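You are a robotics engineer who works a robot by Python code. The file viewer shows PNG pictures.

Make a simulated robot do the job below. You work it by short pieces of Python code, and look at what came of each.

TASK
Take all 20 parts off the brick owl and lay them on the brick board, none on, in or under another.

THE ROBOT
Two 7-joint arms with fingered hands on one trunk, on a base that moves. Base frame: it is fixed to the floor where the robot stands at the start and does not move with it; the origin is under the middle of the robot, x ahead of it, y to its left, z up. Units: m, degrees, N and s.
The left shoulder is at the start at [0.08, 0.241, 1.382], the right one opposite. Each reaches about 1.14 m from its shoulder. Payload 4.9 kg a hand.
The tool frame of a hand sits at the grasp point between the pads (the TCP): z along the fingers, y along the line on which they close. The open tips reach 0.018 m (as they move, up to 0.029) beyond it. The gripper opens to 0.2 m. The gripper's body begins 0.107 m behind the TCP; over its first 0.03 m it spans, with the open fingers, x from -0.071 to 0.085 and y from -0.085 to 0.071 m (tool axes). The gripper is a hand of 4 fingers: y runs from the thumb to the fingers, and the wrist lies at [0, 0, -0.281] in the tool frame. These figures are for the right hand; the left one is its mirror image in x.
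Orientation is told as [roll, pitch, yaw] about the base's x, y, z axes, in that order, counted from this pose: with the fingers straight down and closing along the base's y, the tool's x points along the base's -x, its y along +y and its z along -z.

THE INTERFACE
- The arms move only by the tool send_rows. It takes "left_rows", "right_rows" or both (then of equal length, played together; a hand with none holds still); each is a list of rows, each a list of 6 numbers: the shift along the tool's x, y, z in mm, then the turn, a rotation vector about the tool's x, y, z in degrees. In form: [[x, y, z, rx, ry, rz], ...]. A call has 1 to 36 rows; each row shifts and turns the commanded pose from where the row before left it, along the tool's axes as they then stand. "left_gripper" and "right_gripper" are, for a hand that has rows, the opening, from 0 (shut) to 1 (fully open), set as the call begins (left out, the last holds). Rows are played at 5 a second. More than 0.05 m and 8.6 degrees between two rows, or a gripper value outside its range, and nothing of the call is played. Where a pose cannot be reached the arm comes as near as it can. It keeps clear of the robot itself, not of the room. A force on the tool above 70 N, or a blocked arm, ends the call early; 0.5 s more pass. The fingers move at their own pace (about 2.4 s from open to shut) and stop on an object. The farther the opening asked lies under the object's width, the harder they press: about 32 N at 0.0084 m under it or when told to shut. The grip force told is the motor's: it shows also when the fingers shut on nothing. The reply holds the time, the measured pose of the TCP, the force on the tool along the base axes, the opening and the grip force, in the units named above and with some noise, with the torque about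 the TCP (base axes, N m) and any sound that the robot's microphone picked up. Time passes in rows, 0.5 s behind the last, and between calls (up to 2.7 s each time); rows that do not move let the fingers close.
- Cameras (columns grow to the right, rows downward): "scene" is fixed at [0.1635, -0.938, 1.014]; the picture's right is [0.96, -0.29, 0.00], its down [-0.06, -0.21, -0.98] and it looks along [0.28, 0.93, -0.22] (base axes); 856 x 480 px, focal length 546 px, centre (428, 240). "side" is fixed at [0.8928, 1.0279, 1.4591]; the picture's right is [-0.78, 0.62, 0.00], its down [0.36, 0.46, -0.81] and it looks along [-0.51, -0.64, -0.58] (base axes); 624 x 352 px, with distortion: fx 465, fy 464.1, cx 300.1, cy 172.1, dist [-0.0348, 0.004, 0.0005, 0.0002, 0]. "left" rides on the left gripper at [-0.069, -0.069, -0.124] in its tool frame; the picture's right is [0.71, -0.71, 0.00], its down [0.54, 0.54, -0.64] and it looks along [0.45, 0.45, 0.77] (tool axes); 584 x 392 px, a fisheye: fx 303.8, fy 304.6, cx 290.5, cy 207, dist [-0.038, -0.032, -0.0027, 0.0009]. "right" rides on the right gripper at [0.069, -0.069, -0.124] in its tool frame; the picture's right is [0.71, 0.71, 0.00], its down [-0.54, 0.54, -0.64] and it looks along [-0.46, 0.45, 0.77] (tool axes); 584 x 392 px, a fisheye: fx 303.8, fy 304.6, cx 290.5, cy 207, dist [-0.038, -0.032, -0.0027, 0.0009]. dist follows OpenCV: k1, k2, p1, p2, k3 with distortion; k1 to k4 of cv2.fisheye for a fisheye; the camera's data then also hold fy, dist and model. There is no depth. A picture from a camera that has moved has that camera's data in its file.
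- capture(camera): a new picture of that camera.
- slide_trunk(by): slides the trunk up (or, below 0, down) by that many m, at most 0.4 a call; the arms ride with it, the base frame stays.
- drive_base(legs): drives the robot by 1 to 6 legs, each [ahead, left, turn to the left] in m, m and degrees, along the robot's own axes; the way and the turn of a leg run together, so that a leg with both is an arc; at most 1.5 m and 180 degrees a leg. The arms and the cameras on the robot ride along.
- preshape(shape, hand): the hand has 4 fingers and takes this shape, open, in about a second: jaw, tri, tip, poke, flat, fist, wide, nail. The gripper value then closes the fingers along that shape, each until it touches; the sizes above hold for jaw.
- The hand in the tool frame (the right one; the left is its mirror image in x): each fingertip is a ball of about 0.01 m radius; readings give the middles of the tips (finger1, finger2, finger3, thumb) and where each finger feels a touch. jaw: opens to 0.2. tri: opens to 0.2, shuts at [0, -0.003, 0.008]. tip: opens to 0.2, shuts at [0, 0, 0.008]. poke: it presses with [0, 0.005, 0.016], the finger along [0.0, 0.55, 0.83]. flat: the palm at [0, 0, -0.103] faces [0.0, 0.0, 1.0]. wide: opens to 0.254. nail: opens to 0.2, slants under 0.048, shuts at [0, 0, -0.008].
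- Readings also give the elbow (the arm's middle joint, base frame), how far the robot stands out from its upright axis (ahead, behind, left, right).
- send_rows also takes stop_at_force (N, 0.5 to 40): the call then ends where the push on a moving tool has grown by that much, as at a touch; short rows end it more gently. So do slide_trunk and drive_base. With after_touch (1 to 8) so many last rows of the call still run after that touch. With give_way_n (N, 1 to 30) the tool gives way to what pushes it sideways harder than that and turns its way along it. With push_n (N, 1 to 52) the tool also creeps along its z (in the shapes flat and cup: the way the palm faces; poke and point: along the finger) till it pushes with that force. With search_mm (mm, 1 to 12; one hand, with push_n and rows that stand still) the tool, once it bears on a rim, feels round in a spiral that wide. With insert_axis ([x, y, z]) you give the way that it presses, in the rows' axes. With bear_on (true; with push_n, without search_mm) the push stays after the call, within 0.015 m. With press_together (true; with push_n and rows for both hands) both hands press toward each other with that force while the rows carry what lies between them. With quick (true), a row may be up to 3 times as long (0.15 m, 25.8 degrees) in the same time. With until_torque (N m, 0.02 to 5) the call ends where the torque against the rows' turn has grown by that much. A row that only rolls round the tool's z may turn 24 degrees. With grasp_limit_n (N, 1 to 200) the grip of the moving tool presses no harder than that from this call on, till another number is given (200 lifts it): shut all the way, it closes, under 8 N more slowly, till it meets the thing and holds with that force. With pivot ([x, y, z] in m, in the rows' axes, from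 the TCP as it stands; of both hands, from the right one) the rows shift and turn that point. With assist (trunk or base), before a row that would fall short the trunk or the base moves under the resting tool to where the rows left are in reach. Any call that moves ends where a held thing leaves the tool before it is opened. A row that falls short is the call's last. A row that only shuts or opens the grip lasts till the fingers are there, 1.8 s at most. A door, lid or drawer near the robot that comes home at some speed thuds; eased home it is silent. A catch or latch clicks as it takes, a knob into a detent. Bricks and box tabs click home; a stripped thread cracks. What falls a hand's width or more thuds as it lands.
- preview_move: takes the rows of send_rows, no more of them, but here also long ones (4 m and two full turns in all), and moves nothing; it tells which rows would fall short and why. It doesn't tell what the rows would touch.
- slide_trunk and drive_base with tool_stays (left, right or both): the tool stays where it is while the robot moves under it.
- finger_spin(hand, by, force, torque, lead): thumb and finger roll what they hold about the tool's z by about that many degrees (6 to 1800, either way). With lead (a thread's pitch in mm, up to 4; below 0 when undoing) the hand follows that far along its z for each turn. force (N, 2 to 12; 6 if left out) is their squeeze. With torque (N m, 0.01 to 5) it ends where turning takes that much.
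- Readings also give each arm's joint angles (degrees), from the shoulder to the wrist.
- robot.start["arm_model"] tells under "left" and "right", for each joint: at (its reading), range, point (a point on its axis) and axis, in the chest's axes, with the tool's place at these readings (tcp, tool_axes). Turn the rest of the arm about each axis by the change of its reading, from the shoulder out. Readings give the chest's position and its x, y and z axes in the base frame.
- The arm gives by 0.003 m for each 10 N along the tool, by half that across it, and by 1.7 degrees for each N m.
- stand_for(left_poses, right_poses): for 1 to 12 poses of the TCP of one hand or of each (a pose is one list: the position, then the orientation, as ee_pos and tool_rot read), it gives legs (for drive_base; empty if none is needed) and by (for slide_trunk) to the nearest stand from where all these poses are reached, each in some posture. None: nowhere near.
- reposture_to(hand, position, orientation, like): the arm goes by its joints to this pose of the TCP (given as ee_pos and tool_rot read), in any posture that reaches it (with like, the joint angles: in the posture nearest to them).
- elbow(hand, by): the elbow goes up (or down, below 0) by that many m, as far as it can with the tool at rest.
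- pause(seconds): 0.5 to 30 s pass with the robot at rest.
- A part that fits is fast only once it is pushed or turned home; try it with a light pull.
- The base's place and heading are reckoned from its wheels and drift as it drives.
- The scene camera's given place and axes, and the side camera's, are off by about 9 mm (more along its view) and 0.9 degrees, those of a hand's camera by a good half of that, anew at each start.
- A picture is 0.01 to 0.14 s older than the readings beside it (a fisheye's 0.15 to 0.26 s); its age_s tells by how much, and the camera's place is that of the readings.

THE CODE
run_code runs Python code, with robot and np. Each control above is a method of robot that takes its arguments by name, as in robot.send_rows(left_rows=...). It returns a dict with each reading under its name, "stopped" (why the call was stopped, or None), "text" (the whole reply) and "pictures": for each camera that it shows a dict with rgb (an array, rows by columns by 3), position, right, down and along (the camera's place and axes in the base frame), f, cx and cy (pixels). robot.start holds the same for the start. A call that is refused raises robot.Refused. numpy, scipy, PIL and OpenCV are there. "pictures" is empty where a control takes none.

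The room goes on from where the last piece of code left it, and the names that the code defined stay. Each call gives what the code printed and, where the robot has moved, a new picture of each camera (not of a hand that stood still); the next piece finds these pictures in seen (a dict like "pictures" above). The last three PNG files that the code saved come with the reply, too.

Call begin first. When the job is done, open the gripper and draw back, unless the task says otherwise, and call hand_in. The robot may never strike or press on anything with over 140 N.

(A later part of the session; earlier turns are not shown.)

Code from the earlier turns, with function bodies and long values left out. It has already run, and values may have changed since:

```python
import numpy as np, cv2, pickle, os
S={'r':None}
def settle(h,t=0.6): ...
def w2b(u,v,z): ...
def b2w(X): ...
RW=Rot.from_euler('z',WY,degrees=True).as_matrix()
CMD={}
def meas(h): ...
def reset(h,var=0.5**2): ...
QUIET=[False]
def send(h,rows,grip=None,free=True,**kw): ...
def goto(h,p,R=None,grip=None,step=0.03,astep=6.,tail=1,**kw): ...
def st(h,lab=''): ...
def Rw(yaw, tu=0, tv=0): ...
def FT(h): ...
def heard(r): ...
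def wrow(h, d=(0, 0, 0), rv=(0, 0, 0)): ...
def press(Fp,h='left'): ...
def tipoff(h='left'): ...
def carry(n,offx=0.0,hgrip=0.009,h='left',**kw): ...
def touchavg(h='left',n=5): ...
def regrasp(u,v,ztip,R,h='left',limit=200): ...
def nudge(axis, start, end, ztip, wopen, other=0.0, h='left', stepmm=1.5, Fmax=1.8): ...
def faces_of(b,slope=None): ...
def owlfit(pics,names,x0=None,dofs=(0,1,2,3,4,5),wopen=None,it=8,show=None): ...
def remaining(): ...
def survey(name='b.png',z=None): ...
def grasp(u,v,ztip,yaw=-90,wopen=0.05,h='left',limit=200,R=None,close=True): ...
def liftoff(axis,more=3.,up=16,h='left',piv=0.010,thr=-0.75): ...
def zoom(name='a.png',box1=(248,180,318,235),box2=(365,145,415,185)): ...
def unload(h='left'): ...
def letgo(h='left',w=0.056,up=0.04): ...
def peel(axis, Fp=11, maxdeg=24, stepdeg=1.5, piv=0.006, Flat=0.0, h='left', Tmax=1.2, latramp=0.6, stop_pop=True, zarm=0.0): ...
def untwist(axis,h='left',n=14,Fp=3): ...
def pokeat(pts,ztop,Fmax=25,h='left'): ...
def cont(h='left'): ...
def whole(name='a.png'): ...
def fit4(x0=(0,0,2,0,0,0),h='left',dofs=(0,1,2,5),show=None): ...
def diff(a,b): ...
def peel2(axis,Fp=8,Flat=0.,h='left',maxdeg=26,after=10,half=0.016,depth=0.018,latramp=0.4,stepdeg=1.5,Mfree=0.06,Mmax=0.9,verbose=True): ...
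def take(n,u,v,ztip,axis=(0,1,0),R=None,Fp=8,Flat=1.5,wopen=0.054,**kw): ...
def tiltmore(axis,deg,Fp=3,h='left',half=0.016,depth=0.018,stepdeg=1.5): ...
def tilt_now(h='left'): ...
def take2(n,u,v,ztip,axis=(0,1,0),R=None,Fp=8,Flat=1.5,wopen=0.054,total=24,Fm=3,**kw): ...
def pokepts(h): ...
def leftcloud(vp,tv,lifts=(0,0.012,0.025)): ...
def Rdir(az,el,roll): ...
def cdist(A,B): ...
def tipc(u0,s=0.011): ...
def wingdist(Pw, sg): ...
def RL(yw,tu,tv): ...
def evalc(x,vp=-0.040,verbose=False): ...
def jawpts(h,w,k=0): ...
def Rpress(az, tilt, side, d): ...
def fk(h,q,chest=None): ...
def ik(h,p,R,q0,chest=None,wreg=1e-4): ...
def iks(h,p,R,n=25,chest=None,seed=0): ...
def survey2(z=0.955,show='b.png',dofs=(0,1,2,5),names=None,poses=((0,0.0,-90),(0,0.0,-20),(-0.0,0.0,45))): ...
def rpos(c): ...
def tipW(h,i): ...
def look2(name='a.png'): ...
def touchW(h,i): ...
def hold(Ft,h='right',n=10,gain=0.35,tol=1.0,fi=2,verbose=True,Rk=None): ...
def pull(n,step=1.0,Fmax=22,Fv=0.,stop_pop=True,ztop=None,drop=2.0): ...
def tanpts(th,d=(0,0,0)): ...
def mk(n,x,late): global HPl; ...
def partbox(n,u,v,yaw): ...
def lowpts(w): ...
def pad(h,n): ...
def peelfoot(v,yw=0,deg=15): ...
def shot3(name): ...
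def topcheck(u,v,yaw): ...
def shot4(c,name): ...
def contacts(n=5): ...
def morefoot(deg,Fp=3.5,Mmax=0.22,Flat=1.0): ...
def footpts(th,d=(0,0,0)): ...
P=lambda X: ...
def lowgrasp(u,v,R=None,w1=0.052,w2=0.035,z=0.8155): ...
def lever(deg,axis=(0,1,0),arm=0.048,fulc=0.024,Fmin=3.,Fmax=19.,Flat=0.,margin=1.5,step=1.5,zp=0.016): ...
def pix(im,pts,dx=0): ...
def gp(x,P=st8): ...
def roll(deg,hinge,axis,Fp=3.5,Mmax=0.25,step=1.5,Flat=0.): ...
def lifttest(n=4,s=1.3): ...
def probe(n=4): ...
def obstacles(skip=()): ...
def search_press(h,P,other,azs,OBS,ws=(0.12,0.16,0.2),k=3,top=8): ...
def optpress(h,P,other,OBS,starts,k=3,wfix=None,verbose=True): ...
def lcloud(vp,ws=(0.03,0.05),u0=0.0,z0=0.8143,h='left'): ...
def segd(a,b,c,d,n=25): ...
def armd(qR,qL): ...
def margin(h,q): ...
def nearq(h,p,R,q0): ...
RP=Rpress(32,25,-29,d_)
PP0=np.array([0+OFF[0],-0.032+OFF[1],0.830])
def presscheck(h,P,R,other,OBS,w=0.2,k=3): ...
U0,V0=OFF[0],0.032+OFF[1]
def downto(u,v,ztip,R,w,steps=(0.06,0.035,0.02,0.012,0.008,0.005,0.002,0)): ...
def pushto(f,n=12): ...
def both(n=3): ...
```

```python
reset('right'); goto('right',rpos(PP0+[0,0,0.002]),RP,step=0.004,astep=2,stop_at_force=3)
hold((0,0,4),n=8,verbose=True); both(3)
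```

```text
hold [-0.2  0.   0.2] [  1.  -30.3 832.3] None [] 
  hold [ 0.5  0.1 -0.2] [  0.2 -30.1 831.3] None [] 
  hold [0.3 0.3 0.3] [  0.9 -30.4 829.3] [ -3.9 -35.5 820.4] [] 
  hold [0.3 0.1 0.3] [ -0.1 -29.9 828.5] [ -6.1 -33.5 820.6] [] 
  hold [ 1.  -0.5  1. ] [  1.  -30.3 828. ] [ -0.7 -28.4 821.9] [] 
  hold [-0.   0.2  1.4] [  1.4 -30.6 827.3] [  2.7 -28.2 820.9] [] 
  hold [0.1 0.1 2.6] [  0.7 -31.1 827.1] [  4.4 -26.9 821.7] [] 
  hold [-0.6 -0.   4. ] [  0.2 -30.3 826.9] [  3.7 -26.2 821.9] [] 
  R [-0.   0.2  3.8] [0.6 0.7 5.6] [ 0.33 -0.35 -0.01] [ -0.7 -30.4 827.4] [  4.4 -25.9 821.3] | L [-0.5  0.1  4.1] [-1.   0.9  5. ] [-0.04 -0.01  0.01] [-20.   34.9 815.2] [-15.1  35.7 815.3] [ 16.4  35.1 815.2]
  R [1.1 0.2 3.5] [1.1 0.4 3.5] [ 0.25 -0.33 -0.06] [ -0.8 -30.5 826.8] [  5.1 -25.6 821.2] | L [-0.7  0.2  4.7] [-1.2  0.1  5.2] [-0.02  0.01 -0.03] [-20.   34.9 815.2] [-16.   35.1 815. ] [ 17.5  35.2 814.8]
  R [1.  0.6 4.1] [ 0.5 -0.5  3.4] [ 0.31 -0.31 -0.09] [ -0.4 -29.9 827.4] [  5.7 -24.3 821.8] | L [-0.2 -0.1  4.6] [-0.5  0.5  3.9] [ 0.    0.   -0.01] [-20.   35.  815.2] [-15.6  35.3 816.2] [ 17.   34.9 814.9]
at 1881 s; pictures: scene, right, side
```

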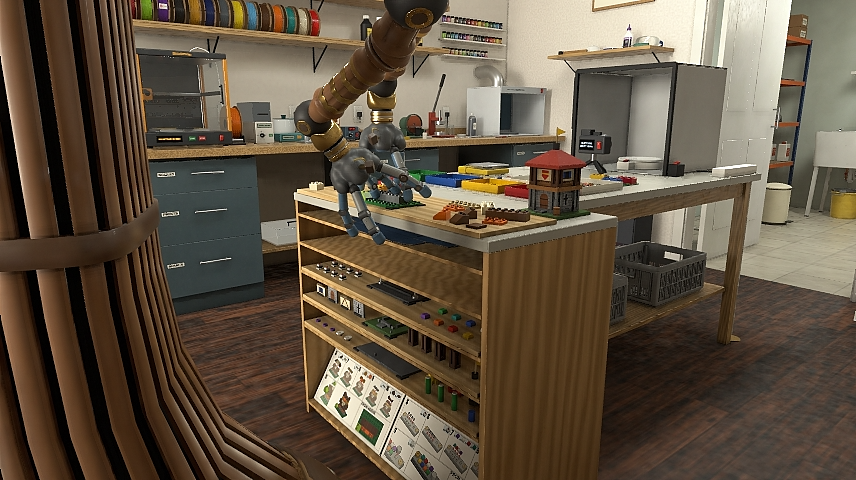

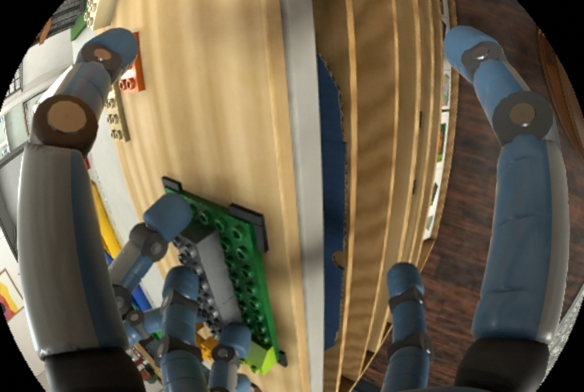

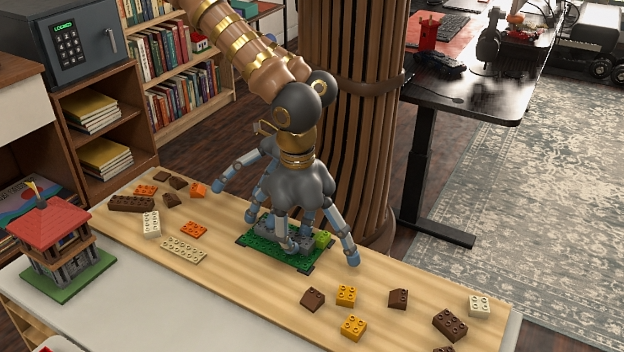

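```python
hold((0,0,17),verbose=False); send('left',[[0]*6]*3,grip=0.0,grasp_limit_n=20,free=False); both(1); probe(1)
def pinchc(h='left'): return (tipW(h,1)+tipW(h,3))/2
def rock(deg,hinge,axis,Fz=1.0,f0=2.,fk_=60.,fmax=11.,step=1.5,Mmax=0.55,stopdrop=True,zmin=0.8133):
    ax=np.array(axis,float); lean=np.cross(ax,[0,0,1]); hinge=np.array(hinge,float); QUIET[0]=True; w0=S['r']['left_grip_width']; hi=0; res='end'
    def state():
        F,T=FT('left'); p,R=meas('left'); ft=np.array(S['r']['left_fingertips']); c=(ft[1]+ft[3])/2; rc=RW.T@R@c
        Tc=-(T-np.cross(rc,F))@ax; M=-(T+np.cross(b2w(p)-hinge,F))@ax; return F,Tc,M
    for i in range(int(round(deg/step))):
        F,Tc,M=state(); c=CMD['left']; pv=c['R'].T@(w2b(*hinge)-meas('left')[0]); f=float(np.clip(f0+fk_*Tc,0,fmax))
        r=send('left',[wrow('left',lean*np.clip((F@lean+f)*0.25,-1.2,1.2)+ax*np.clip(F@ax*0.1,-.4,.4)+[0,0,np.clip((F[2]-Fz)*0.2,-.7,.7)],ax*step)]+[[0]*6]*2,free=False,pivot=[float(x) for x in pv])
        F,Tc,M=state(); hi=max(hi,M); a,b=tipW('left',1),tipW('left',3)
        print('  %.1f'%tilt_now(),np.round(F,1),'Tc %.2f M %.2f'%(Tc,M),'w %.1f'%(r['left_grip_width']*1000),np.round(np.r_[a[[0,2]],b[[0,2]]]*1000,1),touchW('left',1) is not None,touchW('left',3) is not None,'R',np.round(FT('right')[0],1),heard(r),r['stopped'] or '')
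        if r['stopped'] or r['left_grip_width']<w0-0.003 or M>Mmax or touchW('left',1) is None or touchW('left',3) is None: res='abort'; break
        if stopdrop and hi>0.18 and M<0.45*hi: res='drop'; break
        if min(a[2],b[2])<zmin: res='low'; break
    QUIET[0]=False; return res
print(rock(15,(0.016,0.034,0.7988),(0,1,0)))
shot4((0,0.03,0.81),'h1.png')
```

```text
R [ 0.7  0.4 18. ] [ 0.1 -0.1 17.7] [ 1.45 -1.52 -0.03] [  0.6 -30.8 827.3] [  7.1 -22.9 820.7] | L [0.6 0.2 2.3] [0.5 0.5 2.6] [-0.01 -0.01  0.  ] [-18.4  35.  815.6] [-15.3  34.1 815.8] [ 16.6  34.8 814.5]
   w 13.5 g 19.6 gap 17.7 tipz [9.9 9. ] F [0.7 0.8 1.8] T [ 0.01 -0.01 -0.02] [None, array([ 16.9,  35.4, 814.4]), None, array([-15. ,  35.2, 815.2])] []
  1.5 [-0.8  0.9  0.7] Tc 0.05 M 0.05 w 13.4 [ 19.6 815.  -19.4 816.2] True True R [ 0.2 -0.6 17.7] [] 
  3.0 [-2.   1.4  0.1] Tc 0.11 M 0.14 w 13.4 [ 19.6 815.  -17.9 814.5] True True R [-0.4 -0.5 17.9] [] 
  4.5 [-4.2  0.4 -0.6] Tc 0.08 M 0.15 w 13.1 [ 19.7 813.3 -19.3 815.7] True True R [-0.5 -1.  17.8] [] 
low
at 1895 s; pictures: scene, left, side, h1.png
```

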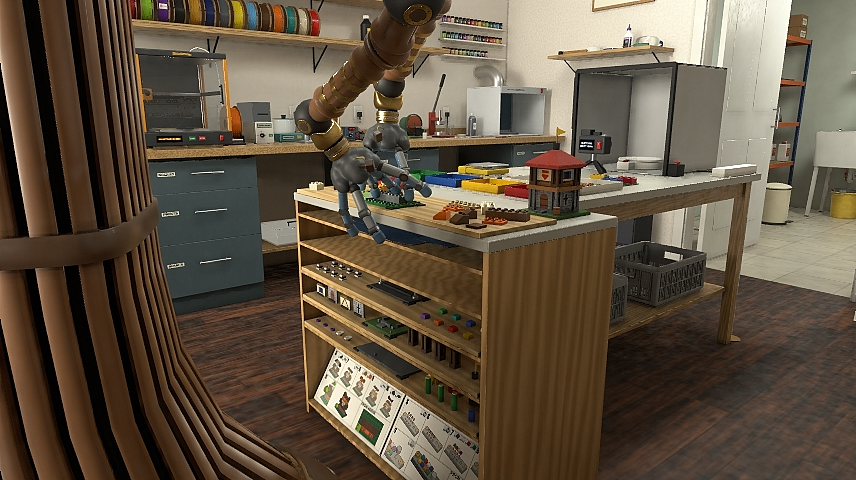

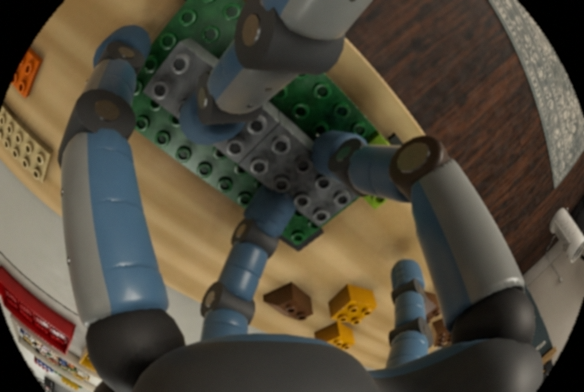

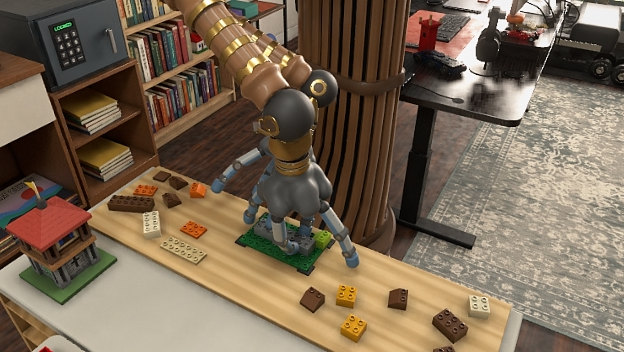

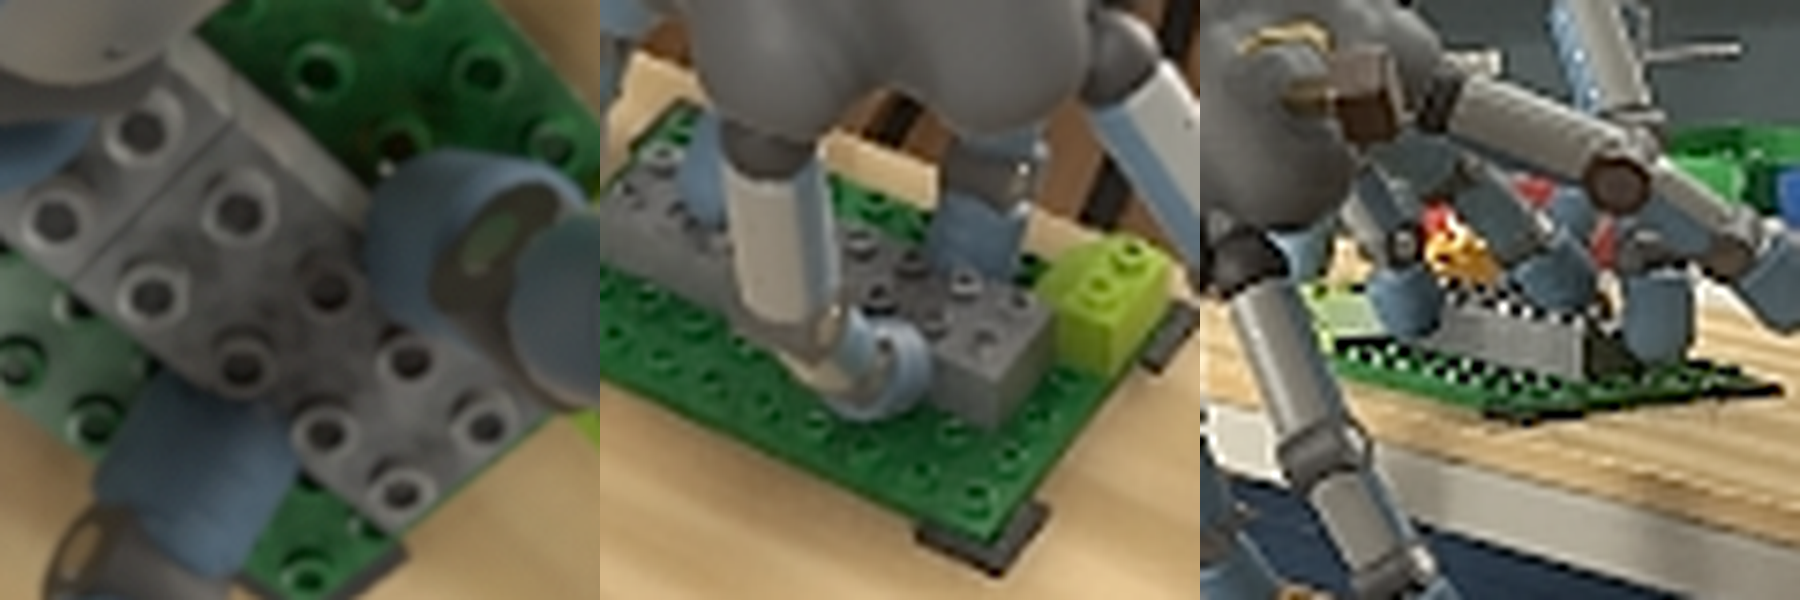

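```python
print(rock(12,(0.016,0.034,0.7988),(0,1,0),Fz=-0.5,f0=3.,fk_=70.,fmax=12.,zmin=0.8125))
shot4((0,0.03,0.81),'h2.png')
```

```text
6.0 [-6.  -0.   4.2] Tc -0.02 M 0.03 w 13.6 [ 19.4 817.3 -18.  818.9] True True R [-4.3 -1.3 12.5] [] 
  7.5 [-2.7  0.2  8.4] Tc -0.06 M -0.09 w 12.9 [ 17.6 824.2  -9.9 824.9] True True R [-6.1 -3.1 11.4] [] 
  9.0 [ 1.  -0.5  8.7] Tc 0.07 M -0.06 w 12.5 [ 18.1 823.7  -9.3 825. ] True True R [-5.7 -2.9  9.6] [] 
  10.5 [1.2 0.9 5.9] Tc 0.14 M 0.04 w 11.9 [ 17.8 824.   -7.2 824.4] True True R [-4.6 -2.7 10.5] [] 
  12.0 [-0.2  0.1  4.7] Tc 0.12 M 0.07 w 11.5 [ 18.8 823.4  -7.6 824.2] True True R [-3.9 -2.7 11.1] [] 
  13.5 [ 2.6 -0.1  7.2] Tc 0.02 M -0.12 w 4.9 [ 15.3 831.3   2.9 829. ] True False R [-4.  -1.4 10.1] [] 
abort
at 1901 s; pictures: scene, right, left, side, h2.png
```

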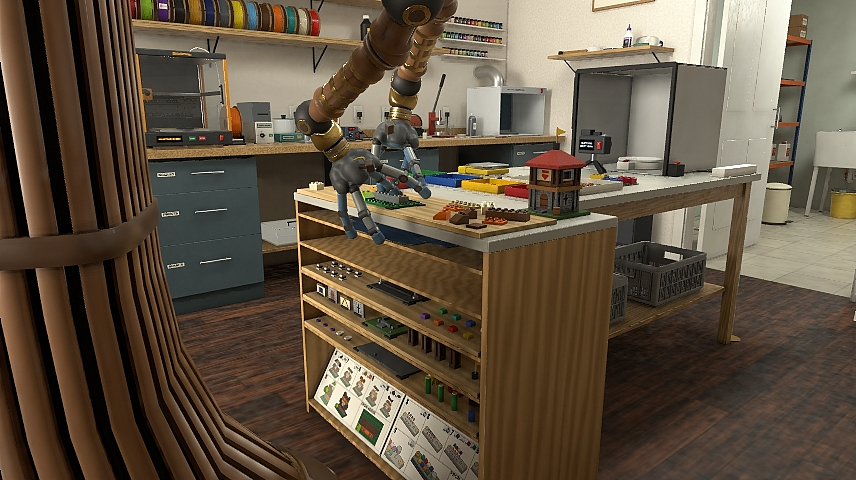

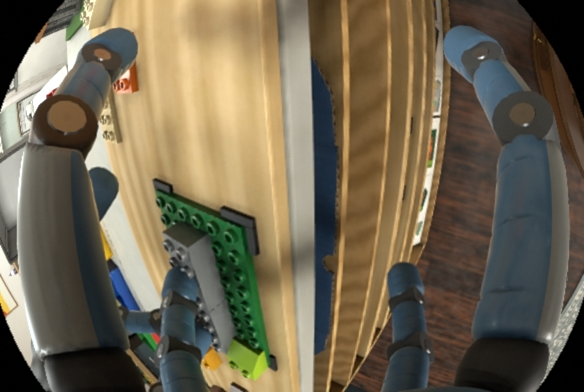

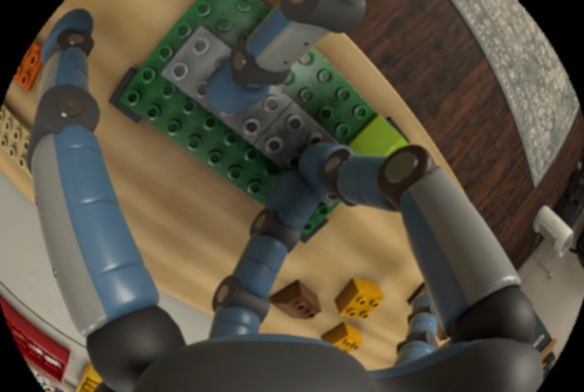

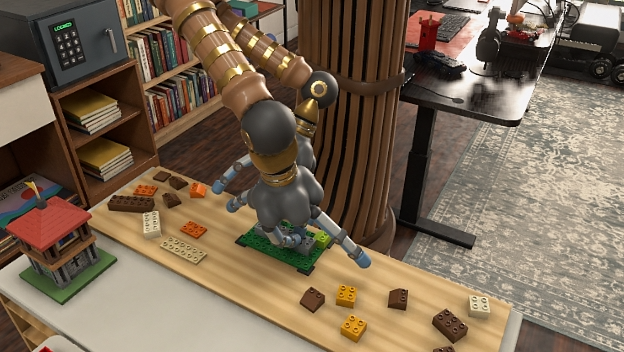

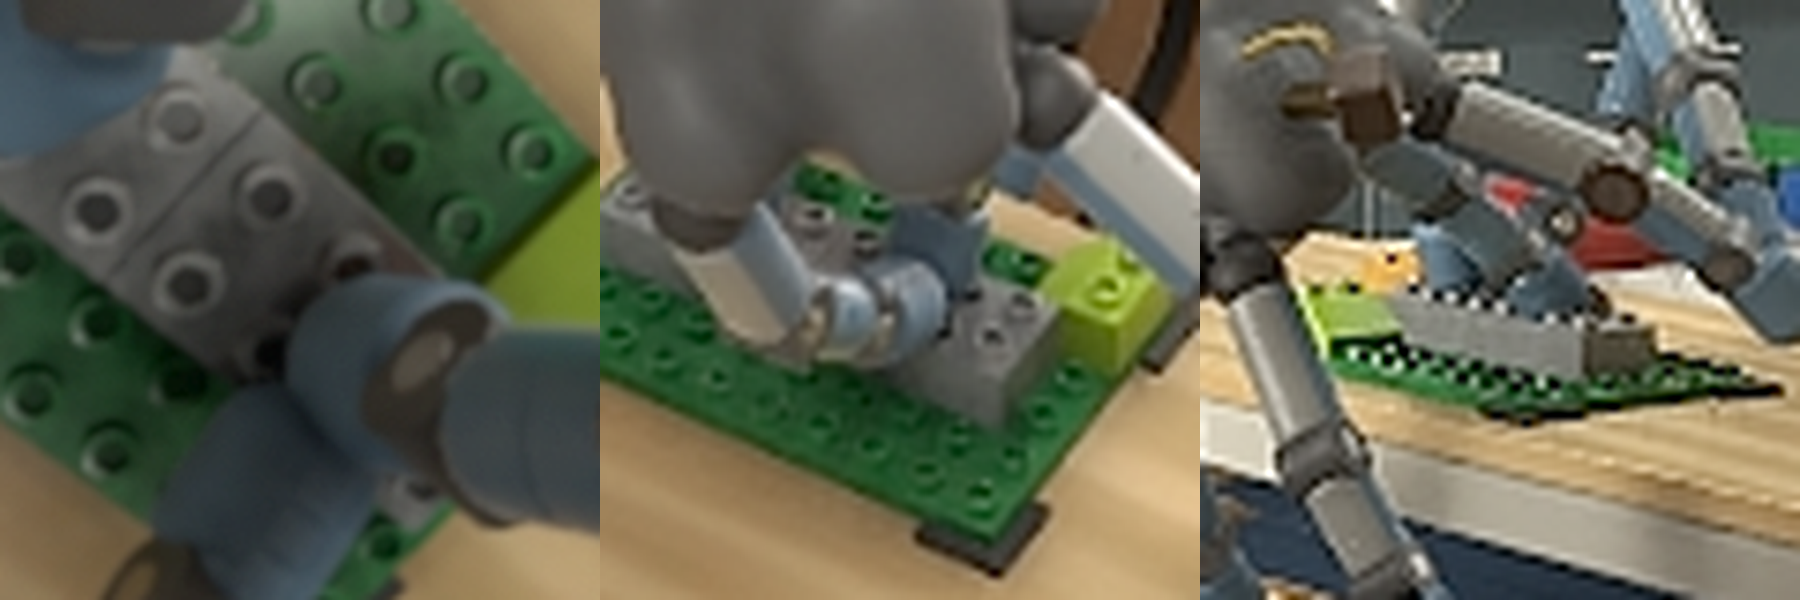

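```python
send('left',[[0]*6]*2,grip=0.23,free=False,grasp_limit_n=200); send('left',[wrow('left',(0,0,3))]*4+[[0]*6]*2,free=False); st('left'); reset('left')
goto('left',w2b(U0,V0,0.855),Rw(-90),step=0.008,astep=3)
def roff():
    QUIET[0]=True
    for i in range(12):
        r=send('right',[wrow('right',(0.2,0,2.0))]+[[0]*6]*1,free=False); F=FT('right')[0]
        if abs(F[2])<0.6 and touchW('right',2) is None: break
        if F[2]<-1.0: print('pulling',F); break
    send('right',[wrow('right',(0,0,2.0))]*3); QUIET[0]=False; reset('right'); print('right off',np.round(tipW('right',2)*1000,1),np.round(FT('right')[0],1))
roff(); shot4((0,0.0,0.81),'h3.png')
print({k:v for k,v in robot.start.items() if k not in ('pictures','arm_model','text')}.keys())
print(robot.start['text'][:3000])
```

```text
t=1905.1 cmd=[ 12.1  34.8 841. ] W=[ 11.3  35.2 840.1] rpy=[-13.2   0.  -90.2] F=[-0.4 -0.1  0.2] T=[ 0.01 -0.01 -0.02] w=45.5 g=0.0 touch=None
right off [  4.7 -31.5 842. ] [ 0.1 -0.1  0.7]
dict_keys(['stopped', 'time_s', 'left_ee_pos', 'left_tool_rot', 'left_contact_force', 'left_wrist_torque', 'left_grip_width', 'left_grasp_force', 'left_shape', 'left_fingertips', 'left_joint angles', 'left_elbow', 'right_ee_pos', 'right_tool_rot', 'right_contact_force', 'right_wrist_torque', 'right_grip_width', 'right_grasp_force', 'right_shape', 'right_fingertips', 'right_joint angles', 'right_elbow', 'trunk travel left (down, up)', 'robot x, y, heading', 'stands out', 'chest position', 'chest axes'])
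time_s: 0.0
left_ee_pos: [0.2409, 0.7237, 1.172]
left_tool_rot: [-0.1, 0.2, 0.0]
left_contact_force: [0.0, -0.3, 0.1]
left_wrist_torque: [0.03, -0.02, 0.0]
left_grip_width: 0.1998
left_grasp_force: 0.0
left_shape: jaw
left_fingertips: [[-0.1101, -0.0008, 0.0083], [-0.0004, 0.1097, 0.008], [0.1094, -0.001, 0.0081], [0.0, -0.1102, 0.008]]
left_joint angles: [16.6, 89.4, 79.6, 118.8, -94.3, -99.5, -45.6]
left_elbow: [0.4951, 0.4072, 1.3852]
right_ee_pos: [0.6765, 0.0517, 1.1015]
right_tool_rot: [-0.1, 0.2, 0.0]
right_contact_force: [-0.4, 0.0, -0.2]
right_wrist_torque: [0.01, 0.0, 0.05]
right_grip_width: 0.1997
right_grasp_force: 0.0
right_shape: jaw
right_fingertips: [[0.1089, -0.0005, 0.0079], [0.0007, 0.1093, 0.0077], [-0.109, 0.0, 0.0081], [-0.0014, -0.1101, 0.0078]]
right_joint angles: [17.7, 90.3, -89.8, 92.1, 90.1, -90.1, -15.6]
right_elbow: [0.5202, -0.3377, 1.3868]
trunk travel left (down, up): [-0.4, 0.44]
robot x, y, heading: [0.0017, 0.0004, 0.3]
stands out: [0.796, 0.3, 0.844, 0.403]
chest position: [0.0064, 0.0022, 1.3814]
chest axes: [[1.0, 0.0, -0.0047], [0.0, 1.0, -0.0018], [0.0047, 0.0018, 1.0]]
at 1918 s; pictures: scene, right, left, side, h3.png
```

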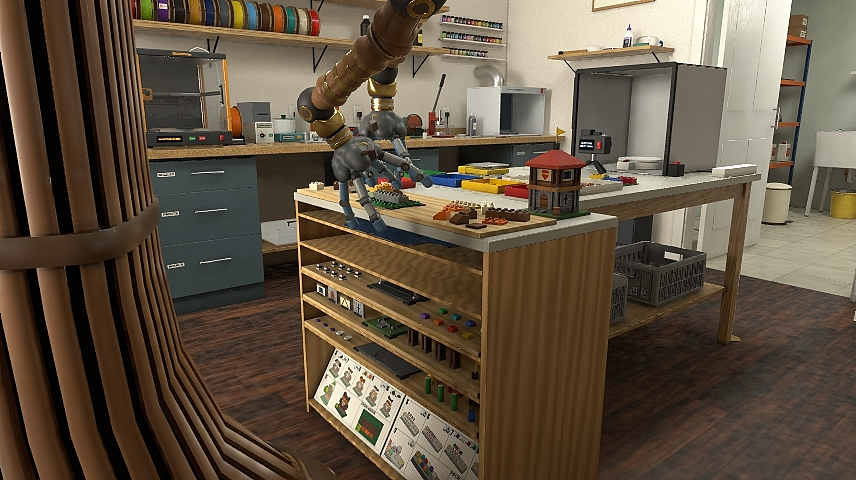

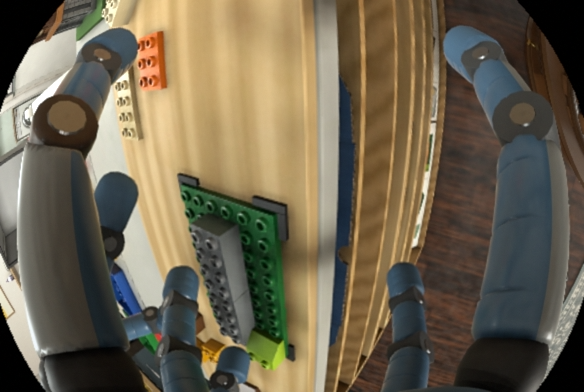

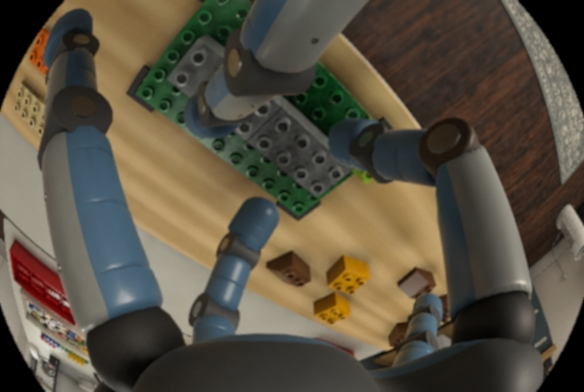

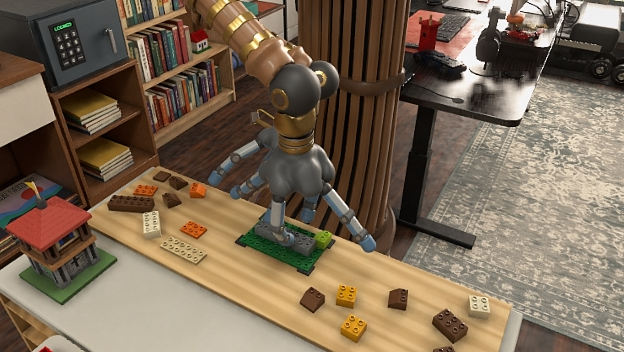

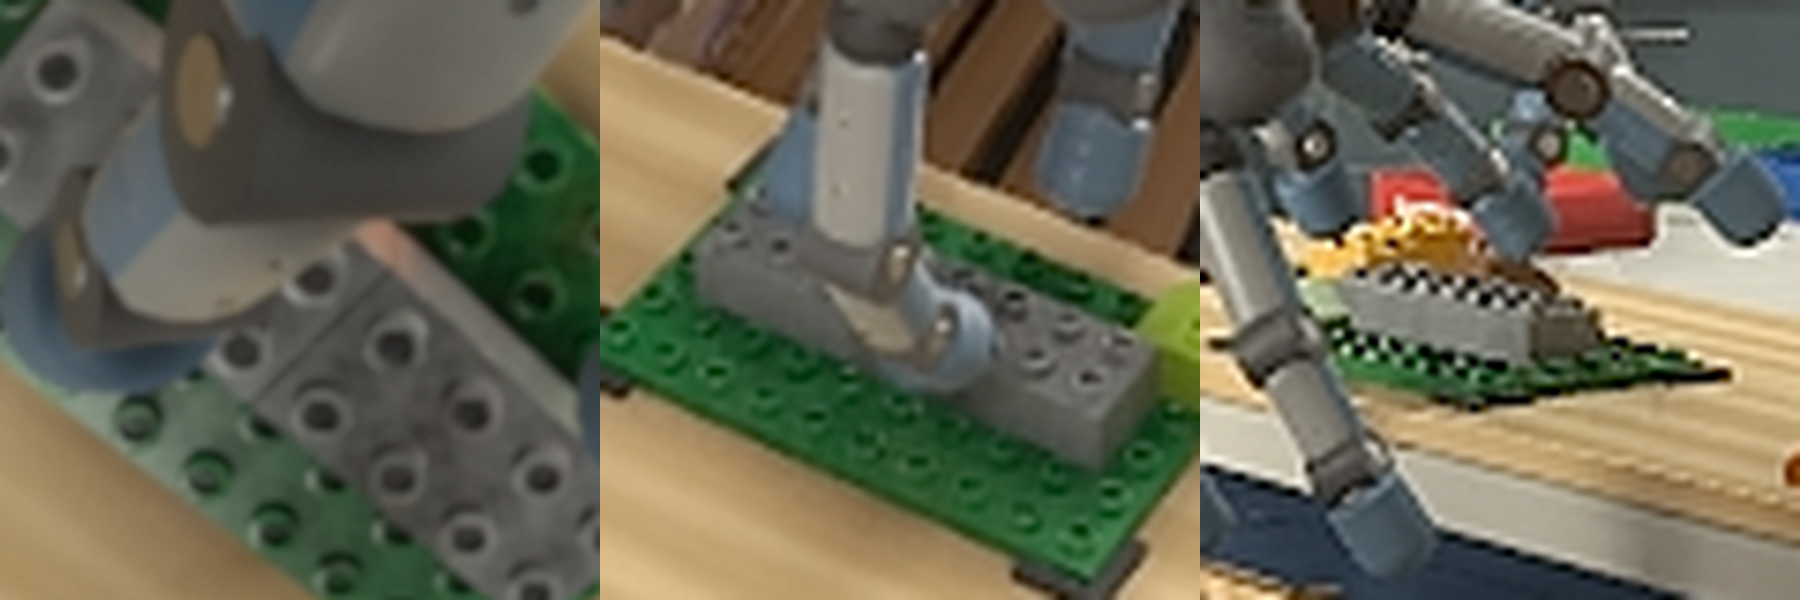

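```python
def ron(Fz=5):
    reset('right'); goto('right',rpos(PP0+[0,0,0.008]),RP,step=0.004,astep=2,stop_at_force=3); goto('right',rpos(PP0+[0,0,0.000]),RP,step=0.002,astep=2,stop_at_force=3)
    hold((0,0,min(Fz,6)),n=12,verbose=False)
    if Fz>6: hold((0,0,Fz),verbose=False)
    print('right on',np.round(FT('right')[0],1),np.round(tipW('right',2)*1000,1))
def chat(n=3):
    Ts=[]; none=0
    for i in range(n):
        r=settle('right',0.5+0.037*i); Ts.append(FT('right')[1]); none+=touchW('right',2) is None
    return none>0 or np.ptp(Ts,axis=0).max()>0.15
def tipto(i,P,R=None,**kw):
    R=Rw(-90) if R is None else R
    return goto('left',w2b(*P)-R@np.array(S['r']['left_fingertips'][i]),R,**kw)
def creep(i,d,n,lab):
    QUIET[0]=True; print(lab)
    for k in range(n):
        send('left',[wrow('left',d)]+[[0]*6],free=False); c=chat(2); F=FT('left')[0]
        print('   ',np.round(tipW('left',i)*1000,1),np.round(F,1),touchW('left',i),'R',np.round(FT('right')[0],1),'CHATTER' if c else '')
        if c or np.linalg.norm(F)>2.5: break
    send('left',[wrow('left',-np.array(d)/np.linalg.norm(d)*3)]*2+[[0]*6],free=False); QUIET[0]=False; reset('left'); return c
send('left',[[0]*6]*4,grip=0.45); ron(5); print(chat())
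tipto(3,(U0,V0,0.845),step=0.01); tipto(3,(U0,V0,0.834),step=0.004)
c1=creep(3,(0,0,-1.2),9,'T1 top of greyL')
if c1: roff(); ron(5)
tipto(3,(U0,V0,0.845),step=0.01); tipto(3,(-0.040,0.010,0.845),step=0.01); tipto(3,(-0.040,0.010,0.822),step=0.006)
c4=creep(3,(0,0,-1.2),11,'T4 over a base stud')
if c4: roff(); ron(5)
```

```text
right on [-0.1  0.1  4.7] [ -1.  -29.6 826.6]
False
T1 top of greyL
    [ -0.1  34.  832.5] [-0.2 -0.5 -0. ] None R [1.2 0.7 5.8] 
    [ -0.7  33.7 832.6] [ 0.5 -0.1  1.4] [ -4.7  28.8 822. ] R [1.3 0.6 5.9] 
    [ -1.4  33.2 833.3] [0.9 0.2 2.6] [ -4.6  28.5 822.2] R [1.4 0.5 5.8] 
T4 over a base stud
    [-40.3   9.  818.5] [ 0.1 -0.3  0.1] None R [0.4 0.  6.2] 
    [-39.7   9.3 819.7] [-0.2 -0.3 -0.1] None R [ 0.3 -0.4  5.4] 
    [-40.6   9.7 817.2] [ 0.  -0.2  0.2] None R [-0.2 -0.1  6.3] 
    [-40.   10.1 816.2] [-0.1  0.1 -0.2] None R [0.4 0.3 5.6] 
    [-39.5   9.4 814.8] [-0.3 -0.2  0. ] None R [ 0.2 -0.2  5.8] 
    [-41.    9.6 814.4] [-0.   0.2  0.1] None R [-4.3 -0.7  4. ] 
    [-41.2  10.1 813.5] [-0.6 -0.1  1. ] None R [-1.5 -0.5  3.3] CHATTER
right off [  1.6 -29.9 838.2] [-0.2  0.5 -0.2]
right on [-0.3  0.3  4.2] [ -0.3 -27.7 827.7]
at 1963 s; pictures: scene, right, left, side
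```

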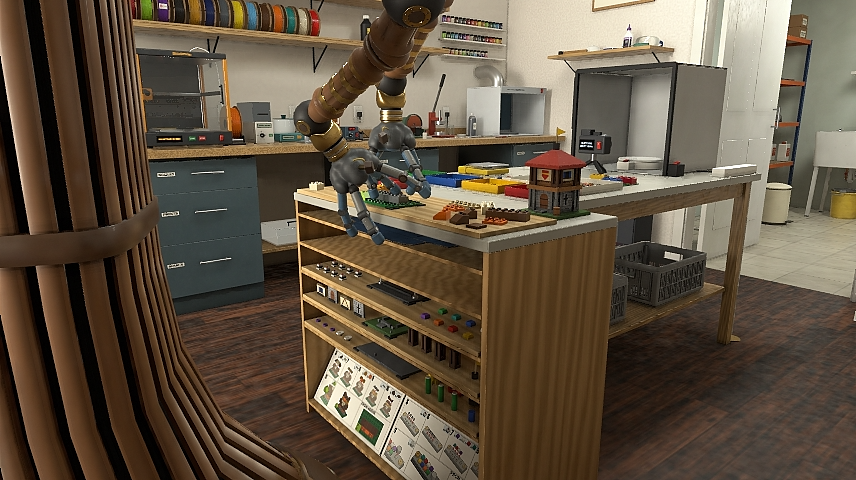

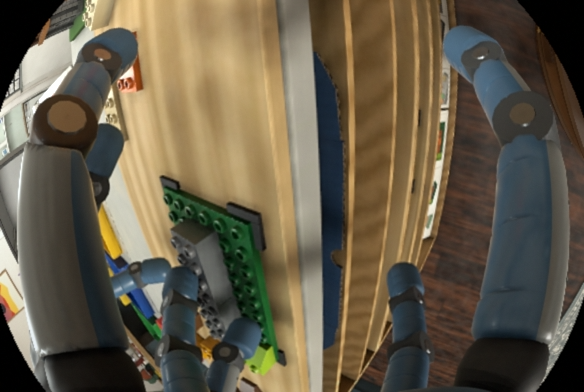

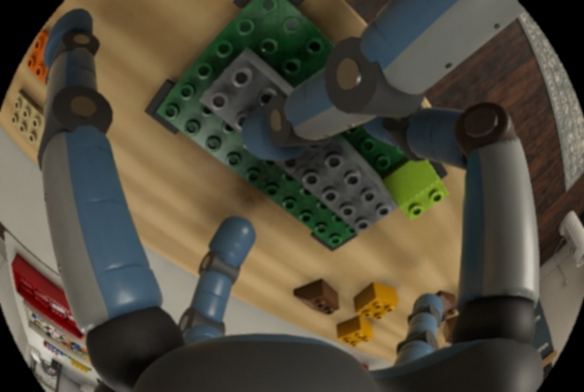

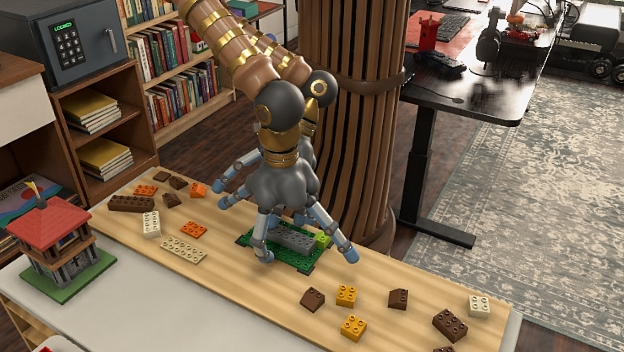

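```python
tipto(3,(-0.036,V0,0.828),step=0.006); send('left',[[0]*6]*3,grip=0.3); tipto(3,(-0.030,V0,0.8172),step=0.004); settle('left',0.5); print(np.round(tipW('left',3)*1000,1),np.round(tipW('left',1)*1000,1),chat())
c2=creep(3,(0.8,0,0),12,'T2 wall of greyL')
if c2: roff(); ron(5)
```

```text
[-30.3  33.9 816. ] [ 50.6  33.1 815.7] False
T2 wall of greyL
    [-28.6  34.5 815.6] [ 0.4 -0.1 -0.1] None R [-0.   0.9  5.2] 
    [-27.   34.6 816.6] [0.1 0.1 0.2] None R [-0.2  0.1  5.6] 
    [-27.3  34.  816. ] [ 0.2  0.  -0.1] None R [0.  0.5 4.6] 
    [-25.4  34.7 816. ] [-0.4 -0.2  0.2] None R [0.2 0.5 5.6] 
    [-25.   34.6 817. ] [-0.2  0.2 -0.1] [-14.6  34.5 817.1] R [0.3 0.7 5.4] 
    [-23.9  34.2 815.4] [-1.8  0.1  0.2] [-16.1  34.1 815.3] R [0.1 0.5 4.7] 
    [-23.2  34.5 815.8] [-2.4 -0.2  0. ] [-14.7  34.6 816.4] R [0.1 0.1 5.3] 
    [-23.5  34.5 815.6] [-3.1 -0.2 -0.4] [-15.9  33.9 816.5] R [-0.1  0.4  5.6]
at 1983 s; pictures: scene, left, side
```

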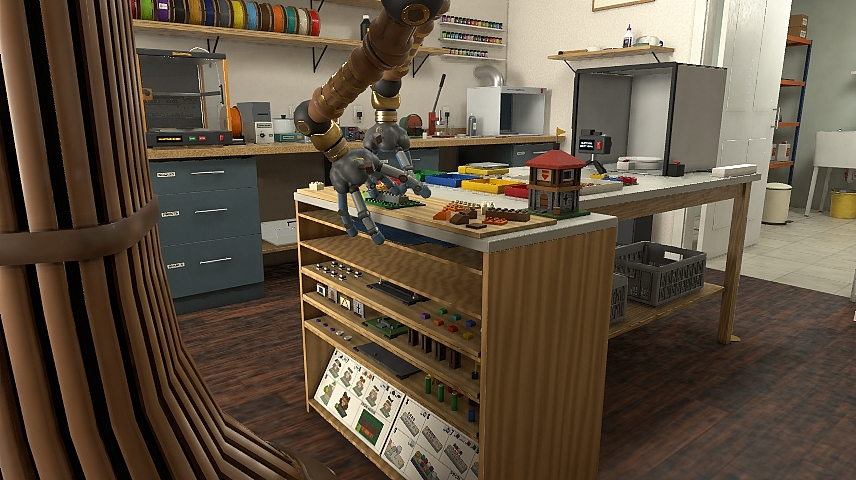

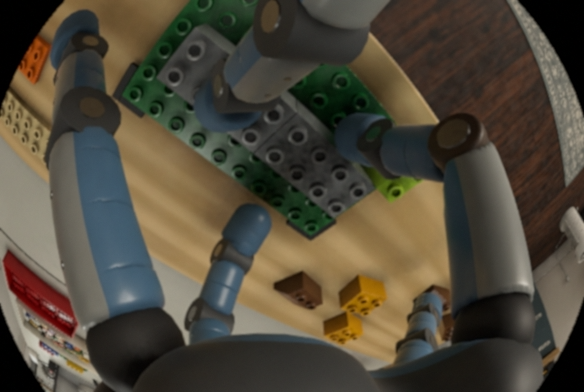

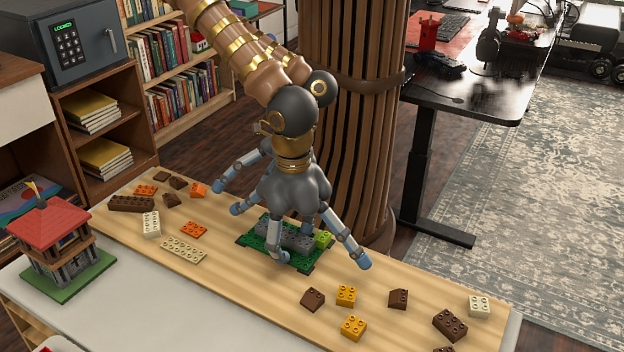

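```python
hold((0,0,17),verbose=False)
tipto(3,(-0.029,V0,0.8180),step=0.003)
zz=[]
for i in range(3): send('left',[wrow('left',(0.8,0,0))]+[[0]*6]); zz.append(tipW('left',3))
print(np.round(np.array(zz)*1000,1))
def pushto(f,n=14,fu=0.6):
    QUIET[0]=True; ok=True
    for i in range(n):
        F,T=FT('left')
        if -F[0]>f-0.8: break
        dz=float(np.clip((F[2]+fu)*0.15,-.1,.3)) if -F[0]>2 else 0.
        r=send('left',[wrow('left',(float(np.clip((f+F[0])*0.3,0.4,1.2)),0,dz))]+[[0]*6]*2,free=False)
        print('  push',np.round(FT('left')[0],1),'R',np.round(FT('right')[0],1),np.round(tipW('left',3)*1000,1),touchW('left',3),heard(r),r['stopped'] or '')
        if r['stopped'] or heard(r) or touchW('right',2) is None or FT('right')[0][2]<11: ok=False; break
    QUIET[0]=False; return ok
print(pushto(9))
```

```text
[[-28.8  33.1 819.1]
 [-27.9  33.6 819.3]
 [-27.6  33.2 819.4]]
  push [-0.   0.2  0.1] R [ 1.4  0.4 17. ] [-26.2  33.2 819. ] None [] 
  push [ 0.   0.2 -0. ] R [ 1.3  0.3 17.3] [-24.6  34.4 819.8] None [] 
  push [-0.5  0.   0.2] R [ 1.1  0.2 17.2] [-23.2  33.7 819.1] [-14.7  33.3 817.6] [] 
  push [-1.2  0.6 -0.4] R [ 2.   1.  17.1] [-22.8  32.9 819.4] [-14.6  32.1 818. ] [] 
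  push [-2.4 -0.7  0.5] R [ 1.3  0.5 17.2] [-22.9  33.5 818.4] [-14.9  33.  816.2] [] 
  push [-3.3 -0.2  0.3] R [ 1.5  0.9 17.7] [-22.9  32.9 819.1] [-15.5  32.4 817. ] [] 
  push [-6.3 -0.7  3. ] R [ 2.   1.1 16.3] [-22.6  32.8 818. ] [-15.   32.9 817.7] [] 
  push [-7.1 -0.3  1.2] R [ 1.9  0.3 16.9] [-22.5  32.3 819.6] [-15.   32.4 817.2] [] 
  push [-8.7  0.6  0.8] R [ 1.3 -0.1 17. ] [-22.4  31.7 819.6] [-15.4  32.3 816.1] [] 
True
at 2000 s; pictures: scene, left, side
```

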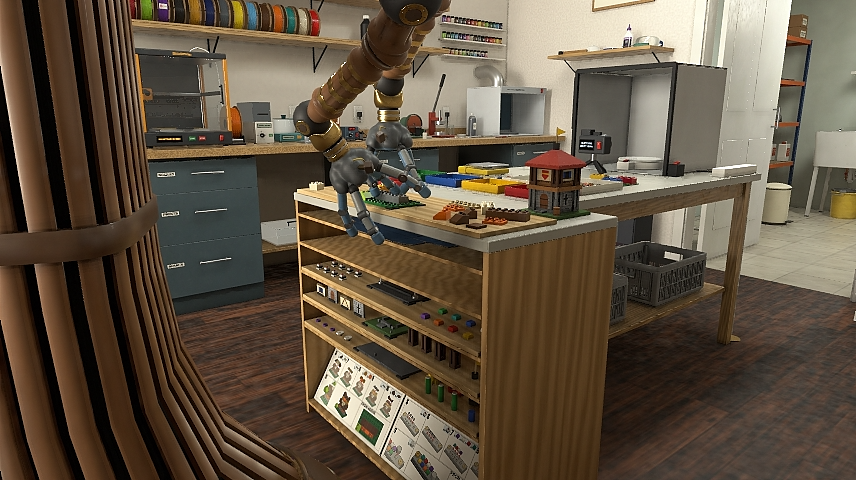

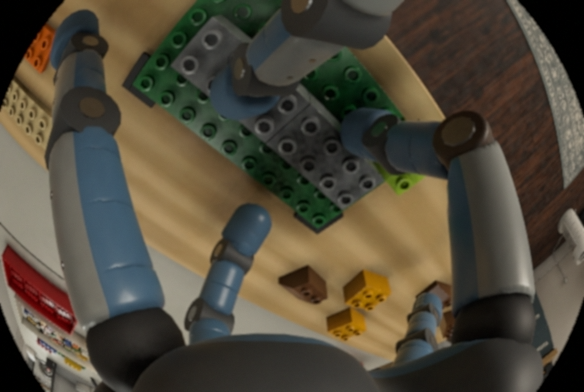

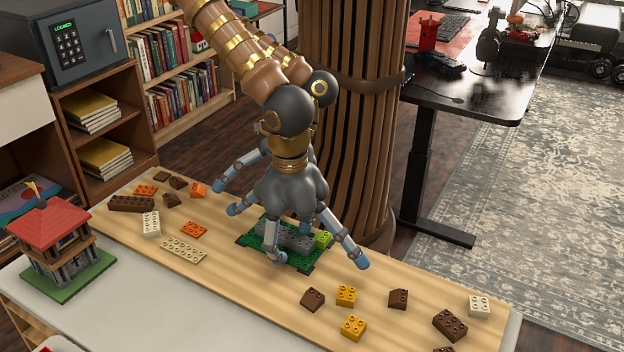

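```python
send('left',[wrow('left',(-2.2,0,-0.2))]*4+[[0]*6],free=False); print(np.round(FT('left')[0],1),np.round(tipW('left',3)*1000,1))
send('left',[wrow('left',(-1,1.0,0))]+[[0]*6],free=False)
zz=[]
for i in range(4): send('left',[wrow('left',(0,0.3*(-1)**i,0))]+[[0]*6],free=False); zz.append(tipW('left',3))
zz=np.array(zz); print(np.round(zz*1000,1)); dz=816.8-zz[:,2].mean()*1000
send('left',[wrow('left',(0,0,float(dz)))]+[[0]*6]*2,free=False); print(dz,np.round(tipW('left',3)*1000,1))
print(pushto(9))
```

```text
[-1.6 -0.4  0. ] [-23.3  32.5 819.2]
[[-26.2  33.6 818. ]
 [-26.2  33.6 818. ]
 [-25.2  34.1 818.9]
 [-25.2  32.4 818.8]]
-1.6111763757315885 [-25.8  33.3 816.5]
  push [0.2 0.3 0.4] R [ 1.2  0.4 17.5] [-25.6  32.6 817.6] None [] 
  push [ 0.5 -0.4 -0.2] R [ 1.1  0.5 17.3] [-23.9  32.8 816.6] None [] 
  push [-0.8 -0.3  0.4] R [ 1.4  1.  17.6] [-24.5  33.  816.3] [-15.4  33.9 816.4] [] 
  push [-1.7  0.2  0.5] R [ 1.9  1.  16.7] [-22.7  32.9 816.9] [-14.   33.2 815.8] [] 
  push [-3.  -0.1 -0.2] R [ 1.6  0.1 17.2] [-22.1  32.4 817.8] [-14.9  33.8 817.4] [] 
  push [-3.8 -0.3  0.1] R [ 1.3  0.3 17.2] [-23.6  32.7 816.7] [-14.   33.7 817.2] [] 
  push [-5.9 -0.4 -0.4] R [ 1.7  0.4 17.2] [-22.5  33.3 817.9] [-15.4  33.8 818.7] [] 
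  push [-7.5 -0.9 -0.1] R [ 1.3  0.8 17.5] [-22.5  33.4 817.8] [-15.1  34.2 817.9] [] 
  push [-8.5 -0.7  0.2] R [ 1.7  0.8 16.9] [-23.1  33.1 817.8] [-15.8  33.5 818.5] [] 
True
at 2012 s; pictures: scene, side
```

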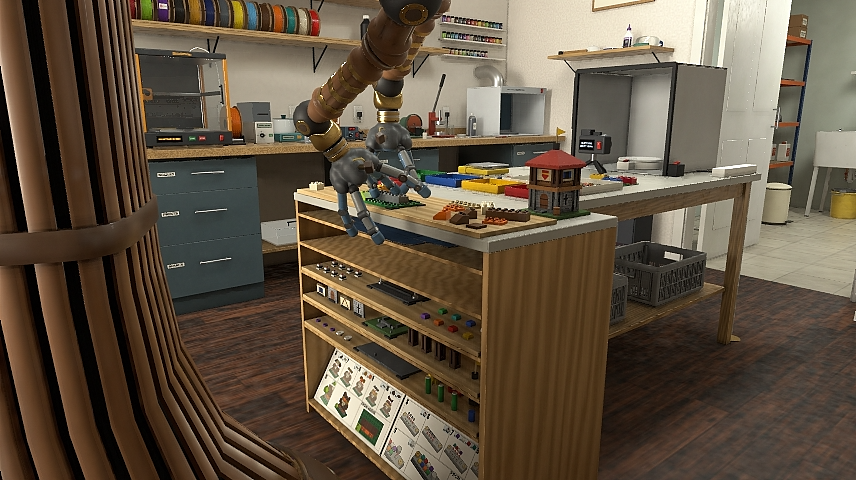

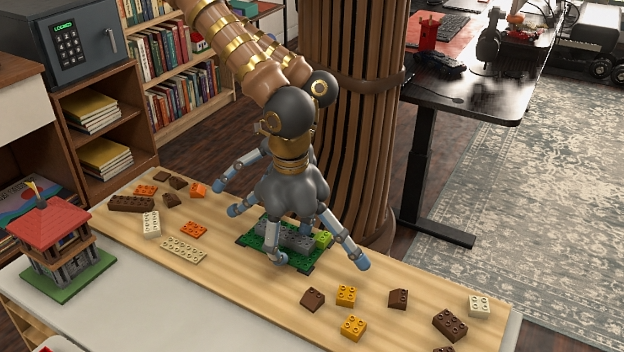

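```python
def pushroll(n,du=0.9,fu=0.6,fmax=19,stop_sound=True,zstop=None,gz=0.25):
    QUIET[0]=True; res='end'
    for i in range(n):
        F,T=FT('left')
        d=du if -F[0]<fmax else 0.
        r=send('left',[wrow('left',(d,float(np.clip(F[1]*0.1,-.3,.3)),float(np.clip((F[2]+fu)*gz,-.2,1.0))))]+[[0]*6]*2,free=False); tp=tipW('left',3); hs=heard(r)
        print('  push',np.round(FT('left')[0],1),'R',np.round(FT('right')[0],1),np.round(tp*1000,1),touchW('left',3),hs,r['stopped'] or '')
        if r['stopped'] or touchW('right',2) is None or FT('right')[0][2]<11: res='abort'; break
        if hs and stop_sound: res='sound'; break
        if zstop and tp[2]>zstop: res='high'; break
    QUIET[0]=False; return res
print(pushroll(10,zstop=0.821))
shot4((0,0.03,0.81),'h4.png')
```

```text
push [-10.5  -1.3   0.1] R [ 1.8  1.2 17.5] [-22.7  33.1 817.3] [-15.7  33.8 817.4] [] 
  push [-10.4  -0.8   2.4] R [ 0.3  1.  15.3] [-19.8  34.7 817.9] [-16.1  35.5 817.1] [] 
  push [-8.2 -0.2  2. ] R [-3.6 -0.2 13. ] [-18.4  34.1 817.8] [-14.9  34.  816.4] [] 
  push [-9.  -0.3  1.2] R [-3.8 -0.7 12.2] [-18.1  34.1 818.2] [-15.1  34.5 816.9] [] 
  push [-9.9 -0.9  1.6] R [-4.3 -0.8 12.2] [-19.3  33.1 817.9] [-15.2  33.4 816.9] [] 
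  push [-9.9  0.   4.4] R [-4.  -1.3 11.4] [-12.5  33.6 823.4] [-13.9  33.7 815.1] [] 
high
at 2018 s; pictures: scene, right, left, side, h4.png
```

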